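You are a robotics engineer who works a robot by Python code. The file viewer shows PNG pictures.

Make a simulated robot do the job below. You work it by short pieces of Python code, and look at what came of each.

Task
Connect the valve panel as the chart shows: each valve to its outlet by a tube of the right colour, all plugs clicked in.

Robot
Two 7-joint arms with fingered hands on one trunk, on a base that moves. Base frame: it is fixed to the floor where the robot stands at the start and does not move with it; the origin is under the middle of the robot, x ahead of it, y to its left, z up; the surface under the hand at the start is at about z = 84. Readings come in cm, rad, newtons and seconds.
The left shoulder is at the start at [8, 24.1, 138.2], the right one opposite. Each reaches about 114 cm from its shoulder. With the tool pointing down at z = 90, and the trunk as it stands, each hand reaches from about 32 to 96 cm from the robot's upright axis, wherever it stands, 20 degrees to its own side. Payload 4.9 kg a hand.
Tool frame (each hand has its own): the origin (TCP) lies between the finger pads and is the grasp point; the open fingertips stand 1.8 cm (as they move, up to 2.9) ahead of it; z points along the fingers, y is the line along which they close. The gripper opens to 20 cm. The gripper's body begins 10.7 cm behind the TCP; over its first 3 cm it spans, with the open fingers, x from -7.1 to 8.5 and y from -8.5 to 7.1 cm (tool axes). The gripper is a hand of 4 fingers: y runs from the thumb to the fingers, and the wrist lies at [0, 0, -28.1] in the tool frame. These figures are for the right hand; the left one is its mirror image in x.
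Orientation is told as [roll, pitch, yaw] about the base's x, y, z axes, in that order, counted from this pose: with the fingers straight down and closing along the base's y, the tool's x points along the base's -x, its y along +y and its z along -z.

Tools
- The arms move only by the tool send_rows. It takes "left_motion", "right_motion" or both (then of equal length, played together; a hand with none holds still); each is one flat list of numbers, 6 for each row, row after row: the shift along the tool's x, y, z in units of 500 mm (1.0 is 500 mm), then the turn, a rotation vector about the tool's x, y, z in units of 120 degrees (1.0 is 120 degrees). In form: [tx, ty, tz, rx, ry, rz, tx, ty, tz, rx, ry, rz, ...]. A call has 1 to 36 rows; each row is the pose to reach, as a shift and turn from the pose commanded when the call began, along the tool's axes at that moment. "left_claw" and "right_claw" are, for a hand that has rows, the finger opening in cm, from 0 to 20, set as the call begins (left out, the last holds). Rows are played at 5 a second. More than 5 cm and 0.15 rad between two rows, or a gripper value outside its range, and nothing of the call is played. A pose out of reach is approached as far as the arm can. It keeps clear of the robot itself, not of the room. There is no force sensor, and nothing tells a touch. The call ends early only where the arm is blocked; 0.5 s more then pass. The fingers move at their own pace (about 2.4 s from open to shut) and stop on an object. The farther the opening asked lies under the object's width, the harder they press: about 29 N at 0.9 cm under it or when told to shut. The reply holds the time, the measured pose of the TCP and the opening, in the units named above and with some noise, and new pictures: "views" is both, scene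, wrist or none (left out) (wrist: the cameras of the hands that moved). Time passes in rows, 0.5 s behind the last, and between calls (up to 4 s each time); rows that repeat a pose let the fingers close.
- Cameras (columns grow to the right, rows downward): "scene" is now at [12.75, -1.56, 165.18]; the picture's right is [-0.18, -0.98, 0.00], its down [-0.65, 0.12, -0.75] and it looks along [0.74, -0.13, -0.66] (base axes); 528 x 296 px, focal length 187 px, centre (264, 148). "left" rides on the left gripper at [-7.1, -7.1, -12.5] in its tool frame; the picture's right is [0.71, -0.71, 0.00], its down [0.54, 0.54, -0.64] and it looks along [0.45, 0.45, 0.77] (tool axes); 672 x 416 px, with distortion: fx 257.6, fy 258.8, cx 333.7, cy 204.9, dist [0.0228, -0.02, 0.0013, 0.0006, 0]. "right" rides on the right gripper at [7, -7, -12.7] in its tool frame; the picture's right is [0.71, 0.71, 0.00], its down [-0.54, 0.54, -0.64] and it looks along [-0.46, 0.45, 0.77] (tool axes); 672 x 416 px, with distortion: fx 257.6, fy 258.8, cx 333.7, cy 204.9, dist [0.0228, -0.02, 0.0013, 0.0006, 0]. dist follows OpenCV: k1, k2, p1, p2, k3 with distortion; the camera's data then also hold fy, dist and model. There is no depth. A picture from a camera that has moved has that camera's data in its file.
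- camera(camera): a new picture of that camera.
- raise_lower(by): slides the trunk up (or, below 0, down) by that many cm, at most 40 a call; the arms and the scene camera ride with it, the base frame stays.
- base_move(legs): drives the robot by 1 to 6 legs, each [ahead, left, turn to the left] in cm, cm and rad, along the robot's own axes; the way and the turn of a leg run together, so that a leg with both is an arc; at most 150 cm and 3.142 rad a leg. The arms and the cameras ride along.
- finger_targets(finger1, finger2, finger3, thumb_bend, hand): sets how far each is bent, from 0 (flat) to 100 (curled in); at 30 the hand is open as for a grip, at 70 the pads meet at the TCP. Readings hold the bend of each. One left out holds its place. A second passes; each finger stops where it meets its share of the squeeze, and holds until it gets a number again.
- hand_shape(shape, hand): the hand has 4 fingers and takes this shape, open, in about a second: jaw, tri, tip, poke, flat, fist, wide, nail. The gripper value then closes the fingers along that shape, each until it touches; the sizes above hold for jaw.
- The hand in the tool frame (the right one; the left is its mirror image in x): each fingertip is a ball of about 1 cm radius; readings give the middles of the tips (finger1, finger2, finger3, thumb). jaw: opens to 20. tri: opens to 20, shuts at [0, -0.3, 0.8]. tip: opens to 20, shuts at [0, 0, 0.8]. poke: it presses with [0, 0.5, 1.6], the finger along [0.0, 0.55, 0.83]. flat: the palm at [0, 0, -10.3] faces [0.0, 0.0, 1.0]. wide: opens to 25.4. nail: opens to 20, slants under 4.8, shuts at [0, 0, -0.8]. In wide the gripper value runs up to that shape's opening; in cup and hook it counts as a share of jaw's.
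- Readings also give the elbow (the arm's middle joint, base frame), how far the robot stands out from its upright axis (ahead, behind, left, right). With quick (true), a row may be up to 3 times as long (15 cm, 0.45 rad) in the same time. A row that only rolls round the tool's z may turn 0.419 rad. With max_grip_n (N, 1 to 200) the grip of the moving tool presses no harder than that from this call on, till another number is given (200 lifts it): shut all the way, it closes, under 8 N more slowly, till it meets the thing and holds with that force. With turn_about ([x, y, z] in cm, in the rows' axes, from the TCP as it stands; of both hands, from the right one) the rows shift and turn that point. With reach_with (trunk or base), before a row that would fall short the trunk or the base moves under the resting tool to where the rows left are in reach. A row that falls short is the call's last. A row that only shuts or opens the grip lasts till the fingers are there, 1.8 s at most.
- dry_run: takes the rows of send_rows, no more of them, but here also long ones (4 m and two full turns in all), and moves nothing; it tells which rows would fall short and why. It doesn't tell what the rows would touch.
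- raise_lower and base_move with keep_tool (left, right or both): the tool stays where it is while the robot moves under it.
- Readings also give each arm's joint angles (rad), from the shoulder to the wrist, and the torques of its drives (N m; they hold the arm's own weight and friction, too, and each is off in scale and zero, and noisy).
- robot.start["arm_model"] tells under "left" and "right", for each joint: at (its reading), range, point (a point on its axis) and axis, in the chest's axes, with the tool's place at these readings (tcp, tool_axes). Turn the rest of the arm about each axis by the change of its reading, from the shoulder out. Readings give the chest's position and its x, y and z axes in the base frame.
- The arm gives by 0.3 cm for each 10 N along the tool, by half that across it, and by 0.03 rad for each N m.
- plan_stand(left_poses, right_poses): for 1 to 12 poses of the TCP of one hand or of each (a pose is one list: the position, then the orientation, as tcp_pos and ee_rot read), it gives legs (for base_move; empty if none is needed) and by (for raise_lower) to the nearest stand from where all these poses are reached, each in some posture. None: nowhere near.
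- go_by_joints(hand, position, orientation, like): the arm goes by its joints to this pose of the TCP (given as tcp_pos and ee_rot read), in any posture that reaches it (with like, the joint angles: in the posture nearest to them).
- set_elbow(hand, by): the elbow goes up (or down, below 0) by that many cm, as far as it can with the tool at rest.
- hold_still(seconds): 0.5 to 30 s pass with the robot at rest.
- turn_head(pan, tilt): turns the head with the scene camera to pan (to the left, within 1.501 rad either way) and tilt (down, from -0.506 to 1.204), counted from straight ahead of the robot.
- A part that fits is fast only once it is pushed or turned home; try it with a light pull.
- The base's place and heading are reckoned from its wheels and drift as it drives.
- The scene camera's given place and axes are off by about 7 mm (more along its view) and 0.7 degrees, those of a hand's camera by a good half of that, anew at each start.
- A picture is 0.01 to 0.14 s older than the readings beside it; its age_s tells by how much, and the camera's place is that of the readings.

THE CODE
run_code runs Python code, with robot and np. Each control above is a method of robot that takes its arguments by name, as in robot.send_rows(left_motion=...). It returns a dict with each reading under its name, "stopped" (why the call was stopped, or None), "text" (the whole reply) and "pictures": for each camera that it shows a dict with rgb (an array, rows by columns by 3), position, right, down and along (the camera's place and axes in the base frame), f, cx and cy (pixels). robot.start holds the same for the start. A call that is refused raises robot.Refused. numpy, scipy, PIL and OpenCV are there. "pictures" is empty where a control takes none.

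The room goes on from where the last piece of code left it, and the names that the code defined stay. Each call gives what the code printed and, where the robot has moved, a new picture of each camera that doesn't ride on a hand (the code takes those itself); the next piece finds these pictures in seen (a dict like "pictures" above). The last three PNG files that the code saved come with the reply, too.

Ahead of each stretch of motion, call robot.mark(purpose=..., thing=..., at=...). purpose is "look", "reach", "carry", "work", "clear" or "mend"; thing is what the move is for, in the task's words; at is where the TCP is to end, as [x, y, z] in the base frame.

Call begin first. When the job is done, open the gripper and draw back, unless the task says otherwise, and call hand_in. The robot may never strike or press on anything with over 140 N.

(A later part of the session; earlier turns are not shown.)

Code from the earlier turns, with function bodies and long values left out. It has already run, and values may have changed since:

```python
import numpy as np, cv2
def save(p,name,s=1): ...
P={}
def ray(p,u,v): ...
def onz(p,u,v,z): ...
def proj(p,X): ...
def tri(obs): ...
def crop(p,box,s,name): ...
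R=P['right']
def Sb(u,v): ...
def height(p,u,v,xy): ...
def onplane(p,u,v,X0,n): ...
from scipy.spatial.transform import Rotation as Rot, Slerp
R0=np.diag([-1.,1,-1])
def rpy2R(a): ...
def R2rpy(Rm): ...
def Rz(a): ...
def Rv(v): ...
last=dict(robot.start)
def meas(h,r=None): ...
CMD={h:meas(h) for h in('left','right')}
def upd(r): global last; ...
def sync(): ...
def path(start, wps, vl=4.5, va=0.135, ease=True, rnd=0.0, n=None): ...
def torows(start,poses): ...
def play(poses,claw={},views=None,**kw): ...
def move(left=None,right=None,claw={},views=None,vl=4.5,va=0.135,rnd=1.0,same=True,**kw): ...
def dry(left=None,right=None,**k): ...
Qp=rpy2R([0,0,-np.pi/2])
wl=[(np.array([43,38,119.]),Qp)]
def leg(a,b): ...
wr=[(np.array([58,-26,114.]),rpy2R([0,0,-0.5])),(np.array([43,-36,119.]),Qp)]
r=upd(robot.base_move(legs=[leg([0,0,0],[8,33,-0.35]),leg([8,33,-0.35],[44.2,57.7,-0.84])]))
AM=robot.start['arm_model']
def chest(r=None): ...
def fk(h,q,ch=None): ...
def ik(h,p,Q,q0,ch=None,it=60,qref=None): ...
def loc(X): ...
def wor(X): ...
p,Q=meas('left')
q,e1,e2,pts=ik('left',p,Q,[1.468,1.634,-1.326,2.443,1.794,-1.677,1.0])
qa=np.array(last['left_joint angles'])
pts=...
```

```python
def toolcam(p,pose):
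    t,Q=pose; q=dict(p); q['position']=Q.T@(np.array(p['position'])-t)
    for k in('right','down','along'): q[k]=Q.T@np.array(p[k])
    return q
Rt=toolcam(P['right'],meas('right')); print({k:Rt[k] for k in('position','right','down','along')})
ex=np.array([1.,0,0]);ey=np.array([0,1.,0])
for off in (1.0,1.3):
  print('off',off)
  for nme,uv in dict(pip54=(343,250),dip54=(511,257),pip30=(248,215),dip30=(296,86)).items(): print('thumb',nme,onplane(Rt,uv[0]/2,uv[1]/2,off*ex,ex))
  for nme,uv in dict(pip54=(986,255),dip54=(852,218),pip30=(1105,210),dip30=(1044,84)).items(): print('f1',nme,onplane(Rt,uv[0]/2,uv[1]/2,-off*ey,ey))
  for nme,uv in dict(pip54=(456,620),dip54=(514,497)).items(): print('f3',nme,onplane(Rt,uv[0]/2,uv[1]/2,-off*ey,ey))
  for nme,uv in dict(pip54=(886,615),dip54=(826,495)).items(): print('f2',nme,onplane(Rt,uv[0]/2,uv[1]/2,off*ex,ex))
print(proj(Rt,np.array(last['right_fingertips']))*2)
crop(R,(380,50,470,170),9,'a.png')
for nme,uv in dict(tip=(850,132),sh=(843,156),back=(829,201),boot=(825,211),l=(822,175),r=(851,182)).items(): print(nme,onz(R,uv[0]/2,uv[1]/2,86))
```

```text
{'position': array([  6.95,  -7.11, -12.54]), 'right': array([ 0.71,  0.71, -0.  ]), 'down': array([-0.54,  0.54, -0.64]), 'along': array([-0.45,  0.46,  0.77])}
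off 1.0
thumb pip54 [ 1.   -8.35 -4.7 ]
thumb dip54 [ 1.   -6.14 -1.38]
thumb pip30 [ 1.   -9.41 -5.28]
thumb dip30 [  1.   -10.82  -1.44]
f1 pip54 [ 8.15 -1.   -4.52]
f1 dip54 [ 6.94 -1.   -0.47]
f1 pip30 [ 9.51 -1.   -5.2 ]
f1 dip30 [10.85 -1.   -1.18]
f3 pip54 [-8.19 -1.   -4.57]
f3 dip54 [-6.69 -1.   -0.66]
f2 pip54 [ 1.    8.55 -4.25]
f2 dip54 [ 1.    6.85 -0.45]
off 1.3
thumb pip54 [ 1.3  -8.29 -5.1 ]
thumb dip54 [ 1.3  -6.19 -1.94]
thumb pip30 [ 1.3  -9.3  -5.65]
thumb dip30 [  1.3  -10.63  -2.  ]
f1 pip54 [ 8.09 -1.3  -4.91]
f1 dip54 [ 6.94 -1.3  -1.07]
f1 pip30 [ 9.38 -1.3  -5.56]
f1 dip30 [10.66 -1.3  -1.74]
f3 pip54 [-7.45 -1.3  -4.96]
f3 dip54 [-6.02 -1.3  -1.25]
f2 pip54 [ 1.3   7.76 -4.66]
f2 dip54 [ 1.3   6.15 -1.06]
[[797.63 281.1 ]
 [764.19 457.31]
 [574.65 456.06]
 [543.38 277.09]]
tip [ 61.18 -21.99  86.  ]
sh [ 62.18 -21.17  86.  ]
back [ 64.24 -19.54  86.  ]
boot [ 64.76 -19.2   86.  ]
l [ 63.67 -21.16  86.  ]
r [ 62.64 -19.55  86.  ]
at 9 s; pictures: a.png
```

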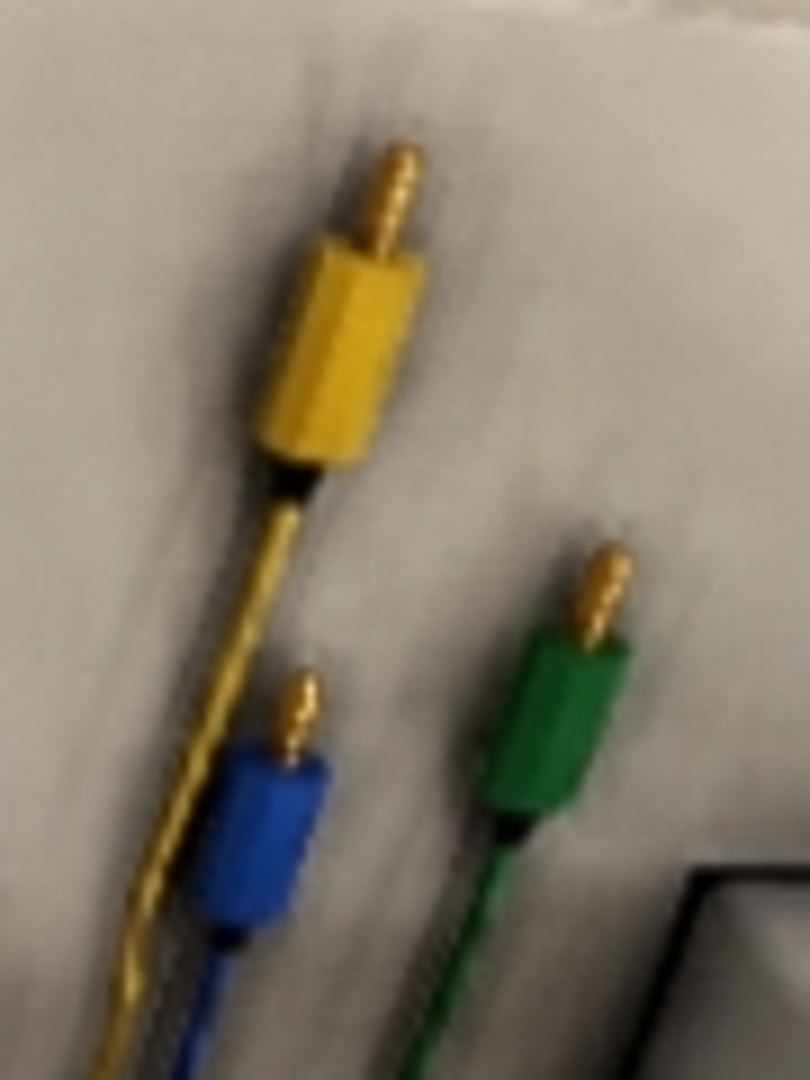

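```python
robot.mark(purpose="reach",thing="tube plug (pre-shape the hand)",at=[float(x) for x in meas('right')[0]])
r=upd(robot.finger_targets(finger1=100,finger3=100,finger2=58,thumb_bend=58,hand='right'))
print({k:r[k] for k in r if k.startswith('right')})
P['right']=robot.camera(camera='right')['pictures']['right']; save(P['right'],'r.png',2)
S=robot.camera(camera='scene')['pictures']['scene']; crop(S,(320,110,420,220),8,'a.png')
```

```text
{'right_tcp_pos': [46.23, 2.08, 118.89], 'right_ee_rot': [0.002, 0.0, -2.418], 'right_opening': 3.09, 'right_shape': 'fingers', 'right_bend': [75.0, 57.0, 75.0, 57.0], 'right_fingertips': [[0.82, -0.02, -0.74], [0.05, 4.11, 0.82], [-0.8, 0.04, -0.84], [0.02, -4.24, 0.84]], 'right_joint angles': [1.464, 1.635, -1.326, 2.443, 1.794, -1.677, 1.0], 'right_joint torques': [0.45, 20.27, 12.96, -1.81, 0.26, 0.58, 0.05], 'right_elbow': [4.71, 0.5, 141.97]}
at 10 s; pictures: scene, r.png, a.png
```

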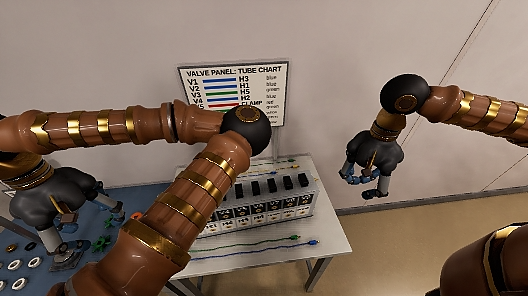

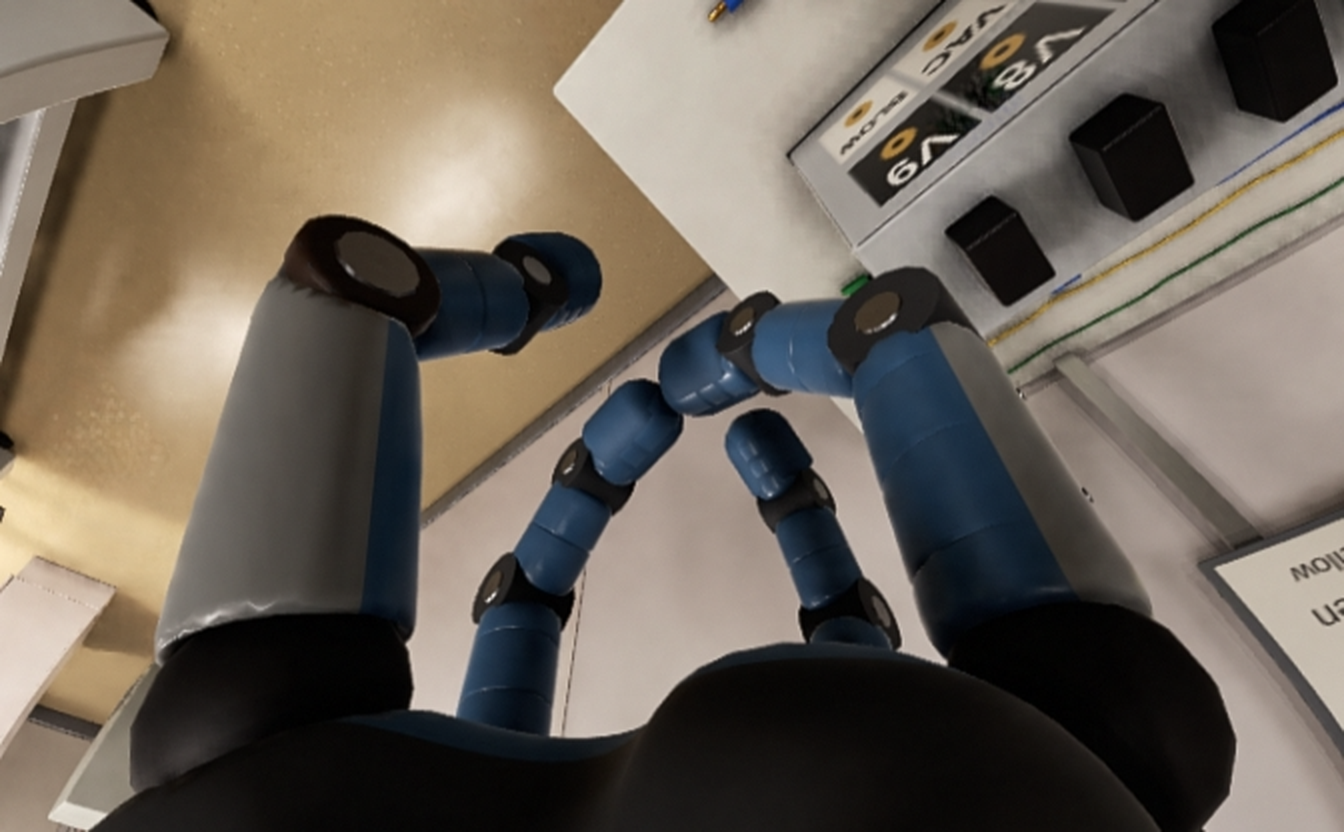

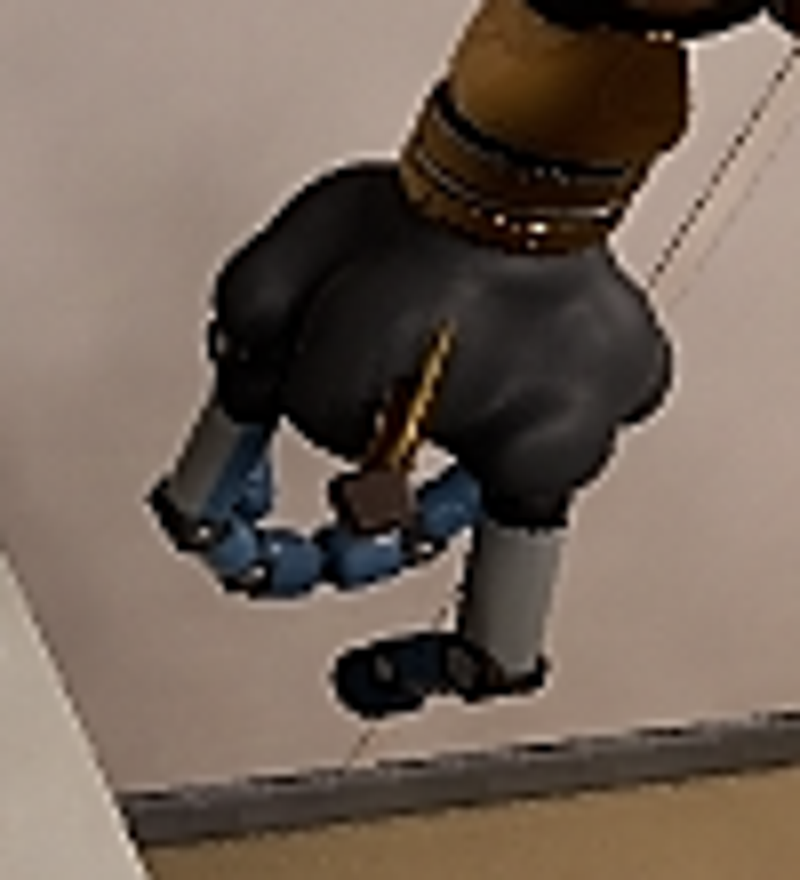

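```python
def fing(h,**k):
    r=upd(robot.finger_targets(hand=h,**k)); print(h,r[h+'_bend'],r[h+'_fingertips'],r[h+'_opening']); return r
fing('right',finger1=100,finger3=62)
P['right']=robot.camera(camera='right')['pictures']['right']; save(P['right'],'r.png',2)
fing('right',finger3=100)
P['right2']=robot.camera(camera='right')['pictures']['right']; save(P['right2'],'r2.png',2)
```

```text
right [95.0, 57.0, 62.0, 57.0] [[-2.25, 0.03, -4.48], [0.05, 4.11, 0.82], [-3.05, 0.02, 0.83], [0.02, -4.24, 0.84]] 5.65
right [100.0, 57.0, 84.0, 57.0] [[-2.57, 0.03, -5.71], [0.05, 4.11, 0.82], [1.41, 0.01, -2.02], [0.02, -4.24, 0.84]] 6.72
at 12 s; pictures: scene, r.png, r2.png
```

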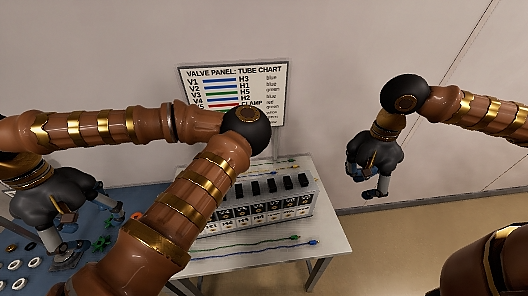

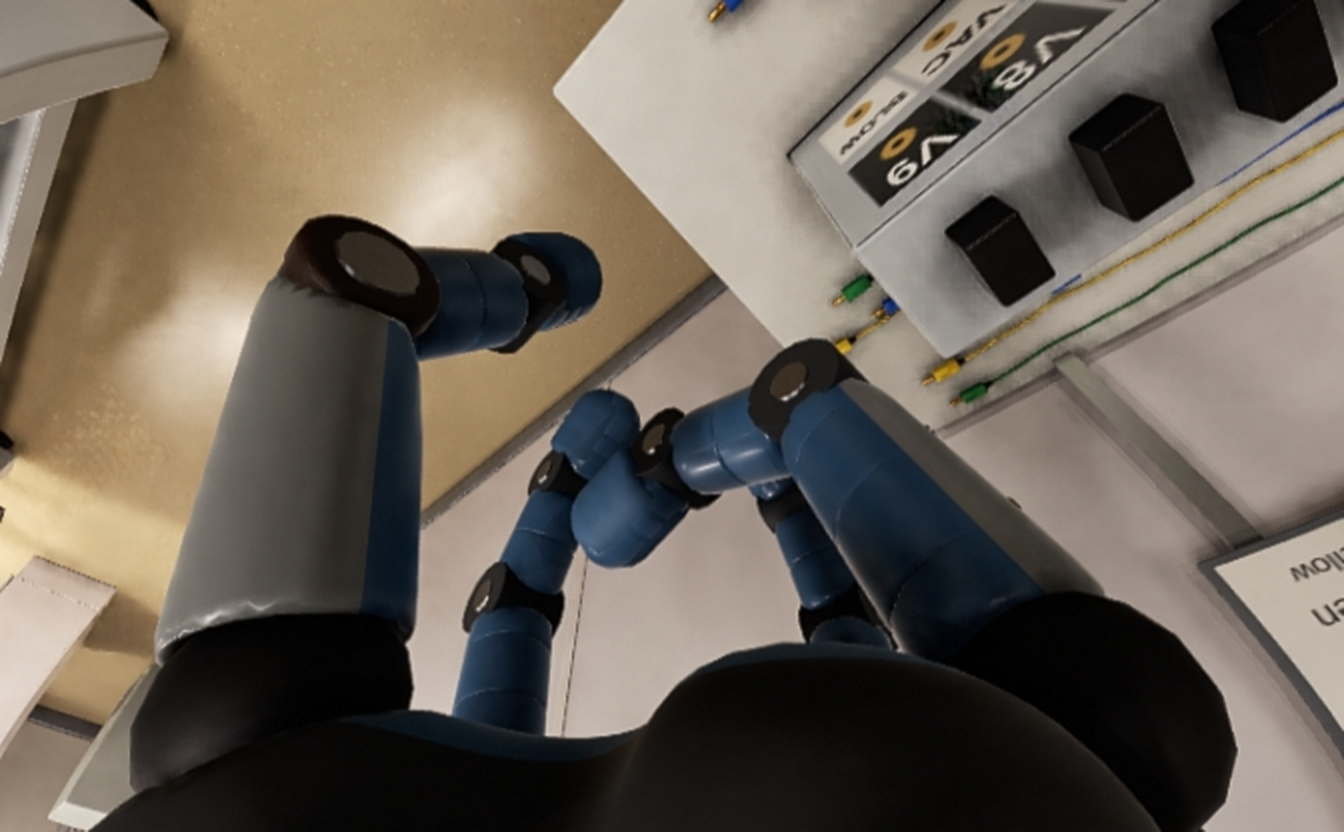

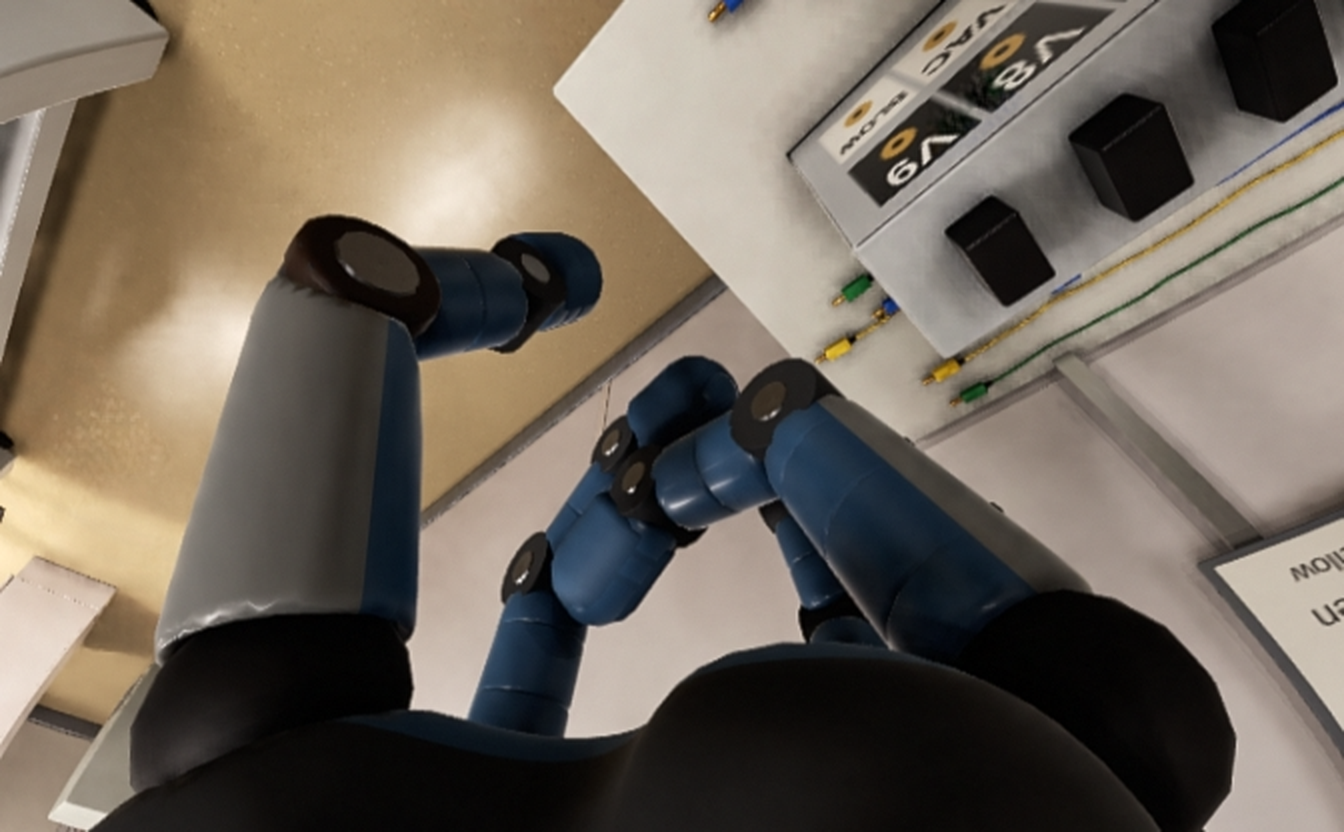

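```python
Rt=toolcam(P['right2'],meas('right'))
J={}
for nme,uv in dict(pip1=(767,401),dip1=(632,480),pip3=(522,568),dip3=(611,442)).items():
    J[nme]=onplane(Rt,uv[0]/2,uv[1]/2,-1.05*ey,ey); print(nme,J[nme])
for th in (30,35,40,45,50):
    t=np.radians(th)
    pts=[(J['pip1'][0],J['pip1'][2],1.15),(J['pip3'][0],J['pip3'][2],1.15),(J['dip3'][0],J['dip3'][2],1.05),(1.41,-2.0,1.0),(-7.1,-10.7,0),(8.5,-10.7,0),(7,-12.7,2)]
    print(th,'fwd',np.round([-x*np.cos(t)+(z-.8)*np.sin(t)+r for x,z,r in pts],1),'depth',np.round([x*np.sin(t)+(z-.8)*np.cos(t)+r for x,z,r in pts],1))
r=robot.camera(camera='right'); print(r.get('right_bend'),r.get('right_fingertips'), r['text'])
```

```text
pip1 [ 3.6  -1.05 -4.62]
dip1 [-0.48 -1.05 -4.14]
pip3 [-4.98 -1.05 -4.52]
dip3 [-1.54 -1.05 -2.01]
30 fwd [ -4.7   2.8   1.   -1.6   0.4 -13.1 -10.8] depth [ -1.7  -5.9  -2.2  -0.7 -13.5  -5.7  -6.2]
35 fwd [ -4.9   2.2   0.7  -1.8  -0.8 -13.6 -11.5] depth [ -1.2  -6.1  -2.1  -0.5 -13.5  -4.5  -5. ]
40 fwd [ -5.1   1.5   0.4  -1.9  -2.  -13.9 -12. ] depth [ -0.7  -6.1  -2.1  -0.2 -13.4  -3.3  -3.8]
45 fwd [ -5.2   0.9   0.2  -2.   -3.1 -14.1 -12.5] depth [ -0.1  -6.1  -2.    0.  -13.2  -2.1  -2.6]
50 fwd [ -5.3   0.3  -0.1  -2.1  -4.2 -14.3 -12.8] depth [  0.4  -6.1  -1.9   0.3 -12.8  -0.9  -1.3]
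None None taken
at 12 s; pictures: none, as the robot has not moved
```

```python
TH=np.radians(43)
def grasp_R(h,a,roll=0.0,th=None):
    # a: plug direction (to its pin), tool z leans toward it; camera on the tube side
    th=TH if th is None else th
    a=np.array(a,float);a/=np.linalg.norm(a)
    up=np.array([0,0,1.]);up=up-a*(up@a);up/=np.linalg.norm(up); up=Rv(a*roll)@up
    z=np.sin(th)*a-np.cos(th)*up; xf=np.cos(th)*a+np.sin(th)*up
    x=-xf if h=='right' else xf
    return np.stack([x,np.cross(z,x),z],1)
hd=last['robot x, y, heading'][2]
fw=Rz(hd)@ex; lf=Rz(hd)@ey
qa=np.array(last['left_joint angles'])
for pl,a in [((42,46,112),lf),((42,42,108),fw),((45,44,112),fw+lf)]:
    Q=grasp_R('left',a); p=wor(pl)
    for qref in ([1.4,1.5,-1.3,2.4,1.8,-1.7,1.0],[0.6,0.3,-0.4,2.3,1.0,-1.2,0.3]):
        q,e1,e2,pts=ik('left',p,Q,qref); print(pl,q,round(e1,2),'elbow',loc(pts[3]))
        print('   ',[tuple(np.round(loc(fk('left',qa+(q-qa)*s)[0])).astype(int).tolist()) for s in np.linspace(0,1,7)])
```

```text
(42, 46, 112) [ 1.19  1.76 -1.84  2.51  1.27 -1.98  1.3 ] 0.0 elbow [ 27.77  63.57 145.6 ]
    [(42, 38, 119), (48, 55, 147), (39, 51, 180), (39, 25, 192), (56, 8, 172), (64, 22, 137), (42, 46, 112)]
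(42, 46, 112) [ 1.2   1.76 -1.84  2.51  1.27 -1.99  1.29] 0.0 elbow [ 27.75  63.6  145.49]
    [(42, 38, 119), (48, 55, 147), (39, 51, 180), (39, 25, 191), (56, 8, 172), (64, 22, 137), (42, 46, 112)]
(42, 42, 108) [ 1.85  2.04 -2.2   2.55  0.11 -0.65  0.09] 13.91 elbow [ -0.14  64.23 156.38]
    [(42, 38, 119), (36, 63, 149), (13, 56, 182), (12, 20, 197), (44, 0, 180), (67, 23, 144), (46, 55, 109)]
(42, 42, 108) [ 1.23 -0.1  -0.34  2.55  0.61 -1.99 -2.01] 7.77 elbow [ 9.15 23.27 93.23]
    [(42, 38, 119), (44, 56, 127), (44, 66, 136), (46, 69, 137), (48, 68, 127), (47, 60, 111), (45, 44, 101)]
(45, 44, 112) [ 1.51  1.65 -1.83  2.55  0.69 -1.76  0.47] 9.92 elbow [ 14.38  68.36 140.7 ]
    [(42, 38, 119), (44, 58, 145), (33, 58, 175), (34, 36, 191), (53, 21, 180), (67, 32, 146), (49, 53, 112)]
(45, 44, 112) [ 1.27  0.13 -1.03  2.55 -0.32 -1.99 -1.27] 8.34 elbow [13.68 30.46 94.05]
    [(42, 38, 119), (42, 55, 131), (40, 63, 143), (43, 64, 147), (49, 62, 139), (51, 58, 122), (51, 47, 106)]
at 12 s; pictures: none, as the robot has not moved
```

```python
def feas(h,p,Q,ch,seeds):
    out=[]
    for s in seeds:
        q,e1,e2,pts=ik(h,p,Q,s,ch,it=40)
        if e1<0.1 and e2<0.01: out.append((q,pts))
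    return out
seeds=[[1.2,1.5,-1.5,2.3,1.3,-1.7,1.0],[0.5,1.0,-1.3,2.0,0.8,-1.2,-0.5],[0.2,1.2,-1.4,1.0,1.3,-1.3,0.5],[0.8,0.6,-1.0,2.3,0.3,-0.8,0.2]]
for D in (50,54,58):
  for zc in (138,146,154):
    ch=(np.array([0.3,0,zc]),np.eye(3)); s=''
    tests=[((D-2,25,90.5),ex),((D-12,25,98.5),ex),((D-2,0,90.5),ex),((D-12,0,98.5),ex),((D-2,-20,90.5),ex),((D-12,35,105),ex),((D-13,24,86),ey),((D+18,24,86),ey),((D+33,24,86),ey),((D+33,30,86),ey)]
    for p,a in tests:
        Q=grasp_R('left',a); o=feas('left',np.array(p,float),Q,ch,seeds); s+=' %d'%len(o)
    print(D,zc,s)
q,e1,e2,pts=ik('left',np.array([83,24,86.]),grasp_R('left',ey),seeds[2],(np.array([0.3,0,138]),np.eye(3)));print(q,e1,pts)
for j4 in (0.05,0.3,2.55):
    pts=fk('left',[0,1,-1,j4,0,0,0])[2]; print(j4,np.linalg.norm(pts[5]-pts[1]))
```

```text
50 138  4 0 4 0 4 0 2 2 4 4
50 146  2 0 4 3 4 0 3 2 0 4
50 154  0 0 4 4 4 0 3 4 0 0
54 138  4 0 4 2 4 0 2 2 0 4
54 146  4 0 4 4 4 0 3 4 0 0
54 154  2 0 4 4 4 0 3 4 0 0
58 138  4 0 4 2 4 0 2 2 0 0
58 146  4 0 4 4 4 0 3 4 0 0
58 154  4 0 4 4 4 3 3 4 0 0
[ 0.09  1.25 -1.83  0.67  0.98 -1.65  0.73] 0.00010544416400443932 [[  7.53  24.07 149.09]
 [  7.58  24.07 138.06]
 [ 20.27  25.16 133.83]
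 [ 49.88  23.67 122.97]
 [ 62.12  19.94 117.69]
 [ 82.99   4.85 106.53]
 [ 83.     9.63 101.41]]
0.05 86.18329221945251
0.3 86.27626349265505
2.55 33.155408544111275
at 12 s; pictures: none, as the robot has not moved
```

```python
Q=grasp_R('left',lf); p=wor((45,48,117))
q,e1,e2,pts=ik('left',p,Q,[1.19,1.76,-1.84,2.45,1.27,-1.9,1.3]); print(q,e1,e2,loc(pts[3]))
robot.mark(purpose="reach",thing="blue tube, left plug",at=[float(x) for x in p])
try:
    r=upd(robot.go_by_joints(hand='left',position=[float(x) for x in p],orientation=[float(x) for x in R2rpy(Q)],like=[float(x) for x in q])); print(r['text']); CMD['left']=(p,Q)
except robot.Refused as e: print('refused',e)
```

```text
[ 1.24  1.87 -1.74  2.44  1.36 -1.93  1.16] 5.075626176603384e-06 1.535518159317464e-07 [ 25.83  63.18 150.78]
refused it found no way there; nothing moved
at 12 s; pictures: scene
```

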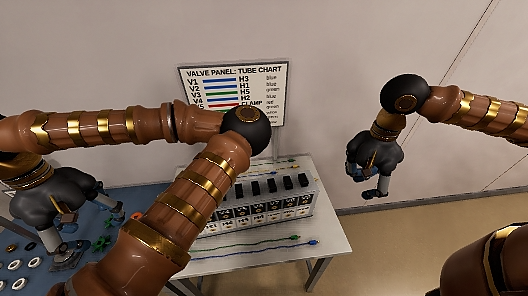

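```python
S1=P['scene']; L1=P['left']
X,er=tri([(S1,197/3,775/3),(L1,808/2,412/2)]); print('pole base',loc(X),er)
X2,er=tri([(S1,303/3,735/3),(L1,757/2,283/2)]); print('star',loc(X2),er)
print('pole top',loc(height(robot.start['pictures']['scene'],380/3,285/3,X)))
pole=loc(X)
def segd(P_,a,b):
    d=b-a;t=np.clip((P_-a)@d/(d@d),0,1);return np.linalg.norm(P_-a-t*d)
chl=(np.array([0.3,0,138]),np.eye(3))
def clear(q):
    P_,Q_,pts,_=fk('left',q,chl); sp=[(P_-Q_[:,2]*8,12),(pts[5],7),(pts[3],7),((pts[3]+pts[5])/2,6)]
    m=1e9
    for c,r in sp:
        m=min(m,segd(c,pole,np.r_[pole[:2],120])-r-1)
        for lo,hi in (((50,-33,0),(64,33,109)),((34,-42,0),(92,120,88)),((84,-30,80),(120,120,150)),((-15,-16,0),(17,16,175))):
            m=min(m,np.linalg.norm(np.maximum(0,np.maximum(np.array(lo)-c,c-np.array(hi))))-r)
    return m,P_
def evalseg(a,b):
    rs=[clear(a+(b-a)*s) for s in np.linspace(0,1,7)]; Ps=[x[1] for x in rs]
    return min(x[0] for x in rs),max(segd(x,Ps[0],Ps[-1]) for x in Ps),min(Ps[0][2],Ps[-1][2])-min(x[2] for x in Ps),sum(np.linalg.norm(np.diff(Ps,axis=0),axis=1))
from scipy.optimize import minimize
qt=q.copy()
def cost(qm):
    lo,hi=np.array(AM['left']['range']).T
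    c=100*np.maximum(0,np.maximum(lo+0.08-qm,qm-hi+0.08)).sum()
    for a,b in((qa,qm),(qm,qt)):
        m,dv,sk,ln=evalseg(a,b); c+=5*max(0,6-m)+3*max(0,dv-15)+5*max(0,sk-2)+0.1*ln+np.abs(a-b).max()
    return c
res=minimize(cost,[0.4,0.6,0,2.2,0,-1.6,-0.3],method='Powell',options=dict(maxfev=1200,xtol=0.02,ftol=0.01))
qm=res.x; print(qm,res.fun,evalseg(qa,qm),evalseg(qm,qt)); P_,Q_,pts,_=fk('left',qm,chl); print(P_,Q_[:,2],pts[3],pts[5])
```

```text
pole base [52.22 70.37 84.64] [array([-1.6,  0.2]), array([-1.3, -1.3])]
star [ 40.94  39.99 110.46] [array([-4.6,  2.6]), array([-11.3,  -2. ])]
pole top [ 55.9   69.48 113.52]
[ 1.71  1.26 -0.76  2.49 -0.37 -1.93  0.73] 40.33567748278087 (np.float64(8.694004039992251), np.float64(15.004277634621983), np.float64(0.0), np.float64(92.4098464477866)) (np.float64(5.636130113769717), np.float64(20.795155101680834), np.float64(0.0), np.float64(77.06549976659632))
[ 25.87  74.58 164.8 ] [-0.04  0.95  0.31] [  4.64  67.58 127.33] [ 27.02  47.9  156.18]
at 12 s; pictures: none, as the robot has not moved
```

```python
def cost(qm):
    lo,hi=np.array(AM['left']['range']).T
    c=100*np.maximum(0,np.maximum(lo+0.1-qm,qm-hi+0.1)).sum()+100*max(0,qm[2]+0.55)+100*max(0,-qm[4])
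    m,dv,sk,ln=evalseg(qa,qm); c+=5*max(0,5-m)+3*max(0,dv-15)+5*max(0,sk-2)+0.1*ln
    P_,Q_,pts,_=fk('left',qm,chl)
    c+=0.1*np.linalg.norm(P_-[42,28,100])+2*np.linalg.norm(Rot.from_matrix(Q_@grasp_R('left',ey).T).as_rotvec())+0.5*max(0,36-P_[1])
    return c
for s in ([0.8,0.4,-0.6,2.2,0.1,-1.8,-0.3],[0.6,0.8,-0.6,1.5,0.4,-1.8,0.3]):
    res=minimize(cost,s,method='Nelder-Mead',options=dict(maxfev=1500,xatol=0.01,fatol=0.01,adaptive=True))
    qm=res.x; print(qm,res.fun,np.round(evalseg(qa,qm),1)); P_,Q_,pts,_=fk('left',qm,chl); print(P_,Q_[:,2],Q_[:,0],pts[3],pts[5])
```

```text
[ 1.77  0.89 -0.49  2.47  0.   -1.16 -0.03] 27.410527851707393 [ 8.7 15.   0.  97.9]
[ 25.47  79.55 165.31] [0.3  0.81 0.5 ] [-0.92  0.1   0.39] [  2.4   60.84 112.8 ] [ 17.04  56.67 151.39]
[ 1.52  1.32 -0.55  2.36  0.   -1.91  0.48] 20.925493390714472 [ 8.7 15.   0.  93.2]
[ 35.5   75.41 167.19] [0.28 0.95 0.13] [-0.96  0.27  0.05] [ 12.12  68.07 130.28] [ 27.74  48.7  163.46]
at 12 s; pictures: none, as the robot has not moved
```

```python
rng=np.random.default_rng(0)
def quick(a,b):
    Ps=[fk('left',a+(b-a)*s,chl)[0] for s in (0,.25,.5,.75,1)]
    return max(segd(x,Ps[0],Ps[-1]) for x in Ps),sum(np.linalg.norm(np.diff(Ps,axis=0),axis=1))
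qt,e1,_,_=ik('left',np.array([46,48,112.]),grasp_R('left',ey),[1.19,1.7,-1.8,2.45,1.27,-1.9,1.3],chl); print(qt,e1)
import time; t0=time.time(); cand=[]
while time.time()-t0<25:
    qm=np.array([rng.uniform(-0.2,1.3),rng.uniform(-0.3,1.2),rng.uniform(-0.6,0.6),rng.uniform(0.8,2.45),rng.uniform(-0.8,0.8),rng.uniform(-1.93,-1.2),-0.2])
    d1,l1=quick(qa,qm)
    if d1>22: continue
    d2,l2=quick(qm,qt); cand.append((l1+l2+5*max(0,d1-16)+5*max(0,d2-16),qm,d1,d2))
cand.sort(key=lambda x:x[0]); print(len(cand))
k=0
for c,qm,d1,d2 in cand[:150]:
    a=evalseg(qa,qm);b=evalseg(qm,qt)
    if min(a[0],b[0])>3:
        P_,Q_,pts,_=fk('left',qm,chl); print(round(c),qm,np.round(a,1),np.round(b,1),P_,Q_[:,2],pts[3]); k+=1
        if k==1: qbest=qm
        if k>5:break
```

```text
[ 1.19  1.77 -1.84  2.4   1.24 -1.94  1.18] 2.505225070241849e-06
2069
at 12 s; pictures: none, as the robot has not moved
```

```python
for c,qm,d1,d2 in cand[:8]:
    a=evalseg(qa,qm);b=evalseg(qm,qt)
    P_,Q_,pts,_=fk('left',qm,chl); print(round(c),qm,np.round(a,1),np.round(b,1),P_,Q_[:,2],pts[3])
print(clear(qt)[0],clear(qa)[0])
```

```text
170 [ 0.17  1.11  0.47  1.64  0.75 -1.89 -0.2 ] [-6.  14.6  0.  67.5] [-6.  19.8  0.  85.6] [ 84.17  38.36 147.07] [ 0.77 -0.57 -0.27] [ 48.53  32.97 121.9 ]
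174 [-0.18  0.82 -0.1   2.42 -0.61 -1.88 -0.2 ] [ 0.6 20.7  0.  62.5] [ 0.6 17.   0.  88.5] [ 67.67  23.92 146.81] [ 0.92  0.34 -0.19] [ 42.55  17.31 110.7 ]
182 [-0.09  0.95 -0.04  2.41 -0.39 -1.92 -0.2 ] [ 0.5 20.2  0.  64.9] [ 0.5 18.4  0.  88.9] [ 67.81  26.79 153.1 ] [ 0.96  0.26 -0.13] [ 46.27  20.47 115.54]
182 [ 0.25  1.05  0.21  1.93  0.5  -1.9  -0.2 ] [-0.7 18.9  0.  71.3] [-0.7 19.6  0.  80.8] [ 80.04  39.18 148.63] [ 0.9  -0.23 -0.37] [ 47.01  34.99 119.53]
183 [ 0.    1.1   0.41  1.65  0.62 -1.85 -0.2 ] [-9.8 20.1  0.  74.6] [-9.8 17.8  0.  86.8] [ 87.63  25.85 145.11] [ 0.73 -0.59 -0.34] [ 49.21  25.82 121.29]
184 [ 1.16  1.11 -0.18  2.24  0.73 -1.86 -0.2 ] [ 8.7 16.6  0.  85. ] [ 1.6 22.2  0.  70.5] [ 53.69  66.09 156.18] [ 0.9   0.38 -0.23] [ 24.98  62.21 121.94]
185 [ 0.43  0.93  0.27  2.13  0.76 -1.88 -0.2 ] [ 4.  16.5  0.  67.8] [ 1.6 23.8  0.  78.5] [ 70.15  46.29 148.57] [ 0.95 -0.23 -0.22] [ 42.01  41.17 114.82]
185 [ 0.08  1.05  0.31  1.99  0.48 -1.89 -0.2 ] [-0.4 19.6  0.  70.6] [-0.4 18.7  0.  85.5] [ 79.85  32.11 150.25] [ 0.9  -0.33 -0.28] [ 48.11  28.6  119.25]
1.6171070068986477 8.694004039992251
at 12 s; pictures: none, as the robot has not moved
```

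```python
for w,thd,yaw in [((42,42,138),60,0.3),((44,40,136),55,0.3),((42,42,140),70,0.4)]:
    QA=grasp_R('left',Rz(yaw)@ex,th=np.radians(thd)); QA=QA@Rz(-np.pi/2)
    pA=np.array(w)+QA[:,2]*28.1
    qm,e1,e2,pts=ik('left',pA,QA,[0.4,0.3,0,2.3,0,-1.7,-0.1],chl)
    qi,e3,_,pts2=ik('left',pA,QA,qa,chl)
    print(pA,QA[:,0],qm,round(e1,2),pts[3],'| inboard',qi,round(e3,2))
    for tp in ([46,48,112.],[50,50,116.]):
      qt,e1,_,_=ik('left',np.array(tp),grasp_R('left',ey),[1.19,1.7,-1.8,2.45,1.27,-1.9,1.3],chl)
      print('   ',np.round(evalseg(qm,qt),1))
    qo,e1,_,pts3=ik('left',pA,QA,[1.1,0.8,-0.9,2.3,0.4,-1.6,0.8],chl); print('   out',qo,pts3[3],np.round(evalseg(qm,qo),1))
```

```text
[ 65.25  49.19 123.95] [-0.3   0.96  0.  ] [ 0.43  0.45  0.06  2.4   0.15 -1.81 -0.08] 0.0 [28.59 33.87 99.59] | inboard [-0.64  1.63  1.61  2.4  -0.54 -1.44 -1.58] 0.0
    [ 1.6 29.8  0.  79.3]
    [ 5.3 28.9  0.  74.8]
   out [ 1.35  0.73 -1.02  2.4   0.42 -1.64  0.51] [ 18.08  54.08 106.33] [ 5.8  6.5  0.  13.1]
[ 65.99  46.8  119.88] [-0.3   0.96  0.  ] [ 0.39  0.4   0.02  2.38  0.09 -1.83 -0.05] 0.0 [27.54 32.36 98.69] | inboard [-0.7   1.56  1.63  2.38 -0.57 -1.4  -1.49] 0.0
    [ 1.6 29.3  0.  78.2]
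    [ 5.3 28.6  0.  73.7]
   out [ 1.32  0.71 -1.07  2.38  0.39 -1.69  0.53] [ 18.98  52.82 105.49] [ 5.5  6.7  0.  13.5]
[ 66.32  52.28 130.39] [-0.39  0.92  0.  ] [ 0.43  0.5   0.05  2.4   0.06 -1.69 -0.05] 0.0 [ 30.37  34.72 100.85] | inboard [-0.64  1.63  1.55  2.4  -0.41 -1.36 -1.53] 0.0
    [ 1.6 32.2  0.  85.4]
    [ 5.3 30.8  0.  80.6]
   out [ 1.32  0.78 -0.98  2.4   0.29 -1.57  0.57] [ 19.19  55.41 108.05] [ 6.4  6.4  0.  12.9]
at 12 s; pictures: none, as the robot has not moved
```

```python
pAw=wor(pA); QAw=Rz(hd)@QA
robot.mark(purpose="reach",thing="blue tube, left plug (bring the elbow outboard)",at=[float(x) for x in pAw])
r=move(left=[(pAw,QAw)]); print(r['left_joint angles'],loc(r['left_elbow']))
def gbj(h,p,Q,like):
    try:
        r=upd(robot.go_by_joints(hand=h,position=[float(x) for x in p],orientation=[float(x) for x in R2rpy(Q)],like=[float(x) for x in like])); CMD[h]=(p,Q)
        print(r[h+'_joint angles'],loc(r[h+'_elbow']),loc(r[h+'_tcp_pos']),r['time_s']); return True
    except robot.Refused as e: print('refused',e); return False
ok=gbj('left',pAw,QAw,qo)
if not ok:
    if gbj('left',pAw,QAw,qm): gbj('left',pAw,QAw,qo)
```

```text
STOPPED: stopped in row 14 (left hand): the arm was blocked; the commanded pose is now the measured one
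[-0.328, 1.74, 1.625, 1.442, -0.909, -1.466, -1.491] [ 51.11  13.98 145.13]
[-0.625, 1.412, 1.44, 2.423, -0.367, -1.477, -1.316] [ 46.39   1.41 131.65] [ 66.73  52.05 130.36] 20.1
at 20 s; pictures: scene
```

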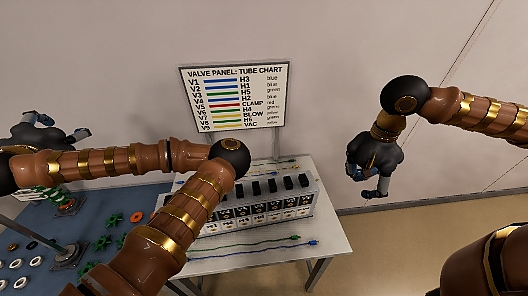

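```python
P_,Q_,pts,_=fk('left',[-0.328, 1.74, 1.625, 1.442, -0.909, -1.466, -1.491]); print('stop TCP local',loc(P_),'z axis',Rz(-hd)@Q_[:,2])
sync()
def play(poses,claw={},views=None,_p=play,**kw):
    for h in poses:
        p,Q=meas(h)
        assert np.linalg.norm(p-CMD[h][0])<2.0 and np.linalg.norm(Rot.from_matrix(Q@CMD[h][1].T).as_rotvec())<0.12,'stale CMD '+h
    return _p(poses,claw,views,**kw)
for c in ['scene','left']: P[c]=robot.camera(camera=c)['pictures'][c]
save(P['scene'],'s.png',3); save(P['left'],'l.png',2)
print(last['text'])
```

```text
stop TCP local [ 92.69  41.66 126.45] z axis [ 0.7  -0.25 -0.67]
time_s: 20.1
left_tcp_pos: [127.63, 43.13, 130.36]
left_ee_rot: [1.223, 0.004, -2.021]
left_opening: 7.4
left_shape: jaw
left_bend: [55.0, 55.0, 55.0, 55.0]
left_fingertips: [[-4.71, 0.02, 0.83], [0.08, 4.69, 0.81], [4.74, 0.02, 0.79], [-0.03, -4.7, 0.8]]
left_joint angles: [-0.625, 1.412, 1.44, 2.423, -0.367, -1.477, -1.316]
left_joint torques: [0.36, 24.96, -10.33, 0.29, 2.15, 0.58, -0.18]
left_elbow: [76.33, 24.52, 131.65]
right_tcp_pos: [46.21, 2.21, 118.89]
right_ee_rot: [0.003, 0.0, -2.415]
right_opening: 6.43
right_shape: fingers
right_bend: [100.0, 57.0, 87.0, 58.0]
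right_fingertips: [[-2.46, -0.01, -5.86], [0.05, 4.11, 0.82], [1.69, -0.07, -2.74], [-0.04, -3.74, 0.55]]
right_joint angles: [1.468, 1.632, -1.33, 2.445, 1.789, -1.676, 0.998]
right_joint torques: [0.02, 20.87, 12.96, -1.63, 0.25, 0.65, 0.1]
right_elbow: [4.87, 0.66, 141.84]
trunk travel left (down, up): [-39.8, 44.2]
robot x, y, heading: [44.35, 58.16, -0.841]
stands out: [70.5, 30.0, 59.2, 76.1]
chest position: [44.71, 57.71, 138.25]
chest axes: [[0.6666, -0.7454, -0.0035], [0.7454, 0.6666, 0.0018], [0.001, -0.0038, 1.0]]
head pan, tilt: [-0.178, 0.717]
at 20 s; pictures: s.png, l.png
```

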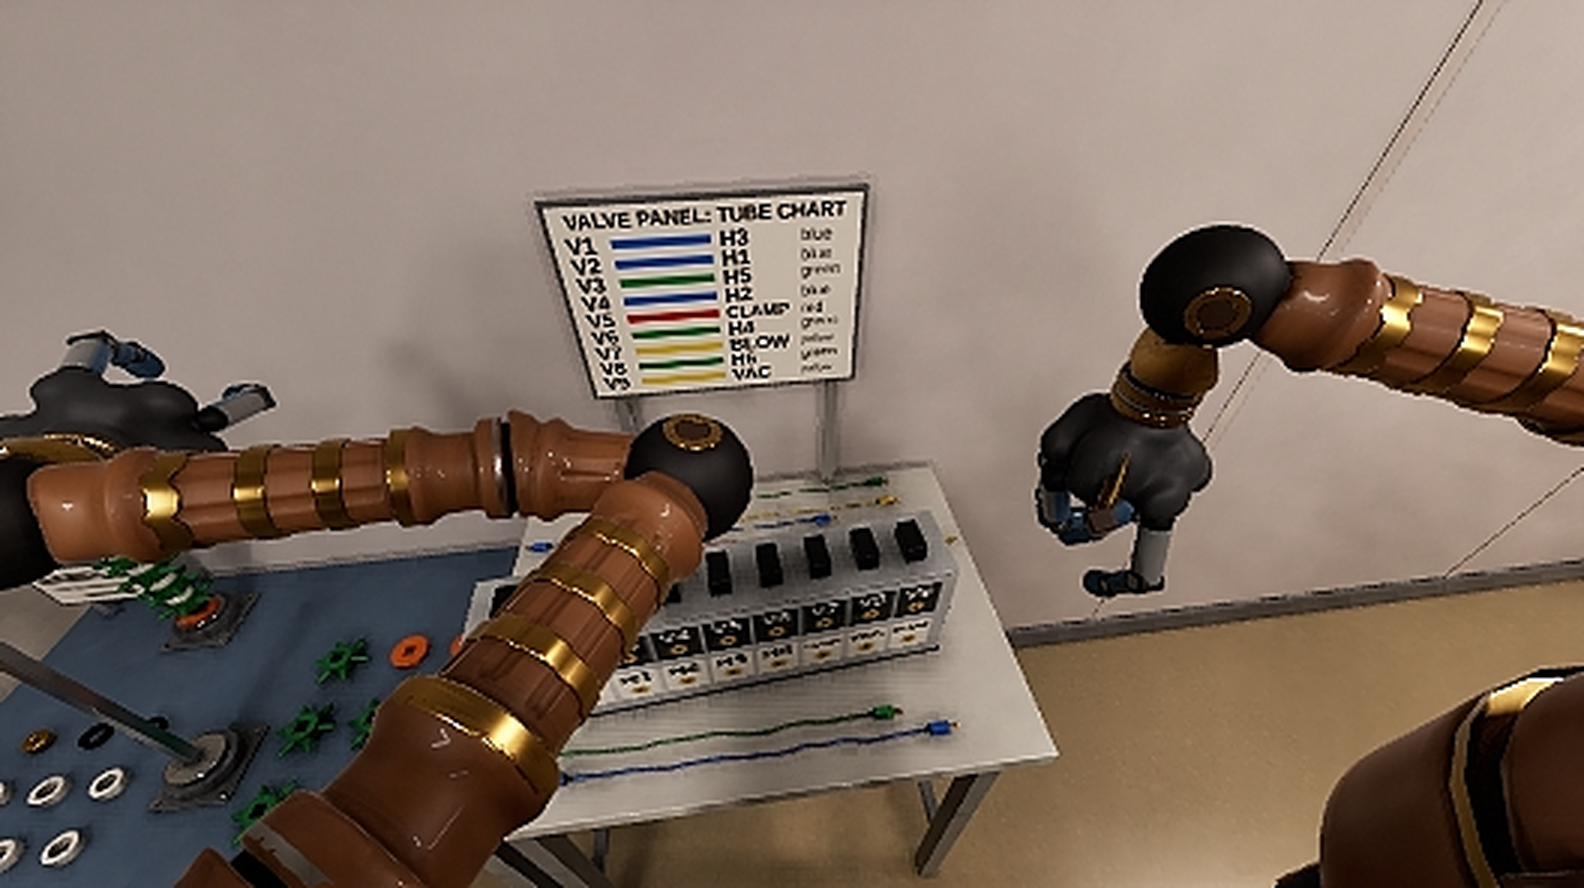

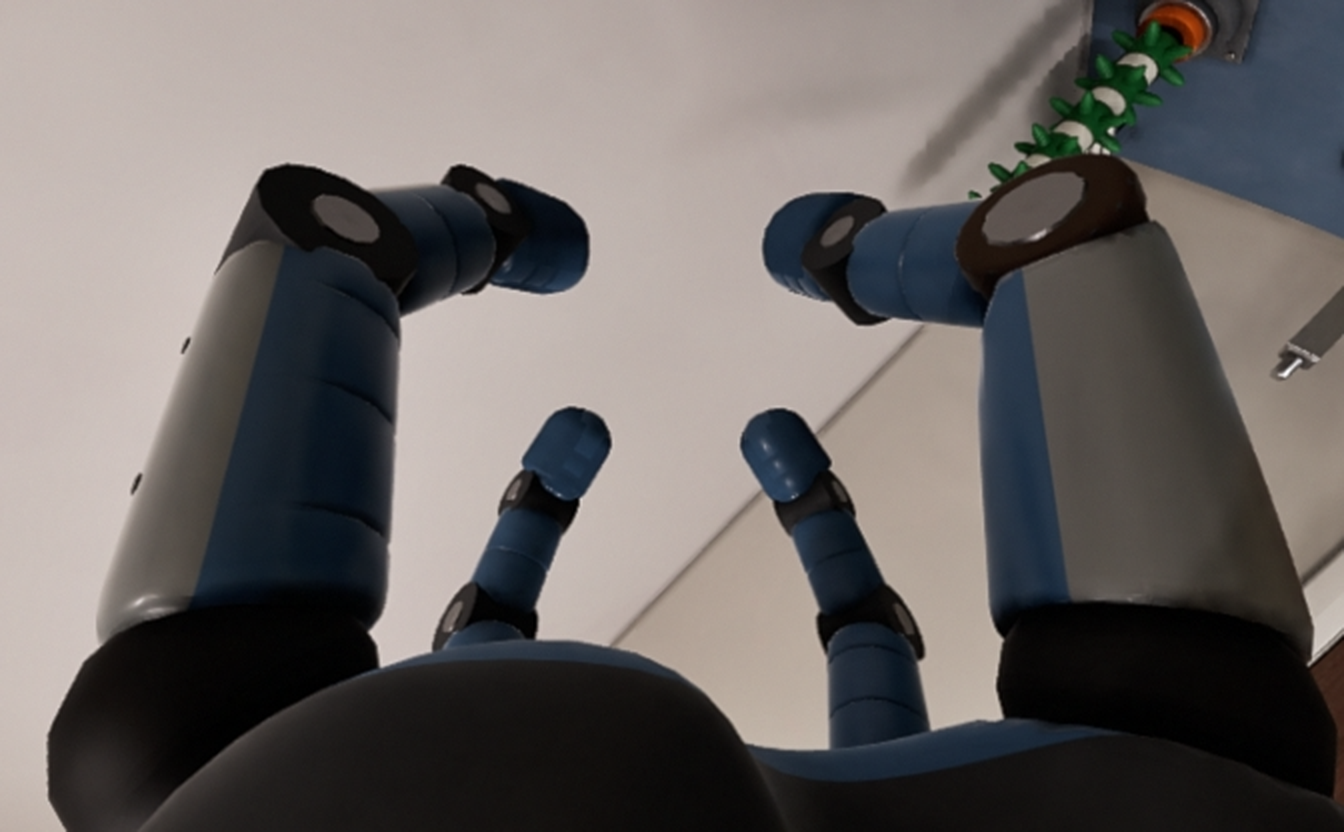

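```python
robot.mark(purpose="mend",thing="left elbow posture",at=[float(x) for x in meas('left')[0]])
r=upd(robot.set_elbow(hand='left',by=-33)); print(r['left_joint angles'],loc(r['left_elbow']),loc(r['left_tcp_pos']),r['text'][:200])
```

```text
[0.246, 0.515, 0.26, 2.423, 0.03, -1.705, -0.143] [ 32.55  31.49 101.2 ] [ 66.58  52.06 130.42] time_s: 23.8
left_tcp_pos: [127.54, 43.25, 130.42]
left_ee_rot: [1.222, 0.004, -2.017]
left_opening: 7.4
left_shape: jaw
left_bend: [55.0, 55.0, 55.0, 55.0]
left_fingertips: [[-4.71, 0.02, 0.83], [0.0
at 24 s; pictures: scene
```

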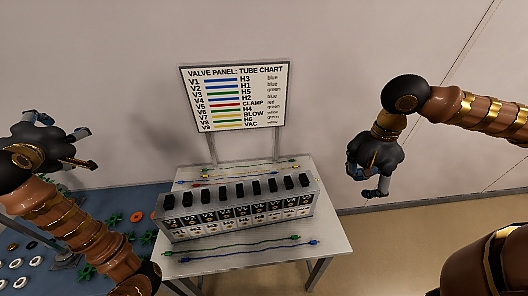

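```python
def snap(c,n=1):
    ps=[robot.camera(camera=c)['pictures'][c] for _ in range(n)]
    p=dict(ps[-1]); p['rgb']=np.mean([x['rgb'] for x in ps],0).round().astype(np.uint8)
    for k in('position','right','down','along'): p[k]=np.mean([x[k] for x in ps],0)
    return p
S2=snap('scene',6)
crop(S2,(172,55,296,140),10,'a.png'); crop(S2,(145,150,360,285),7,'b.png')
```

```text
at 24 s; pictures: a.png, b.png
```

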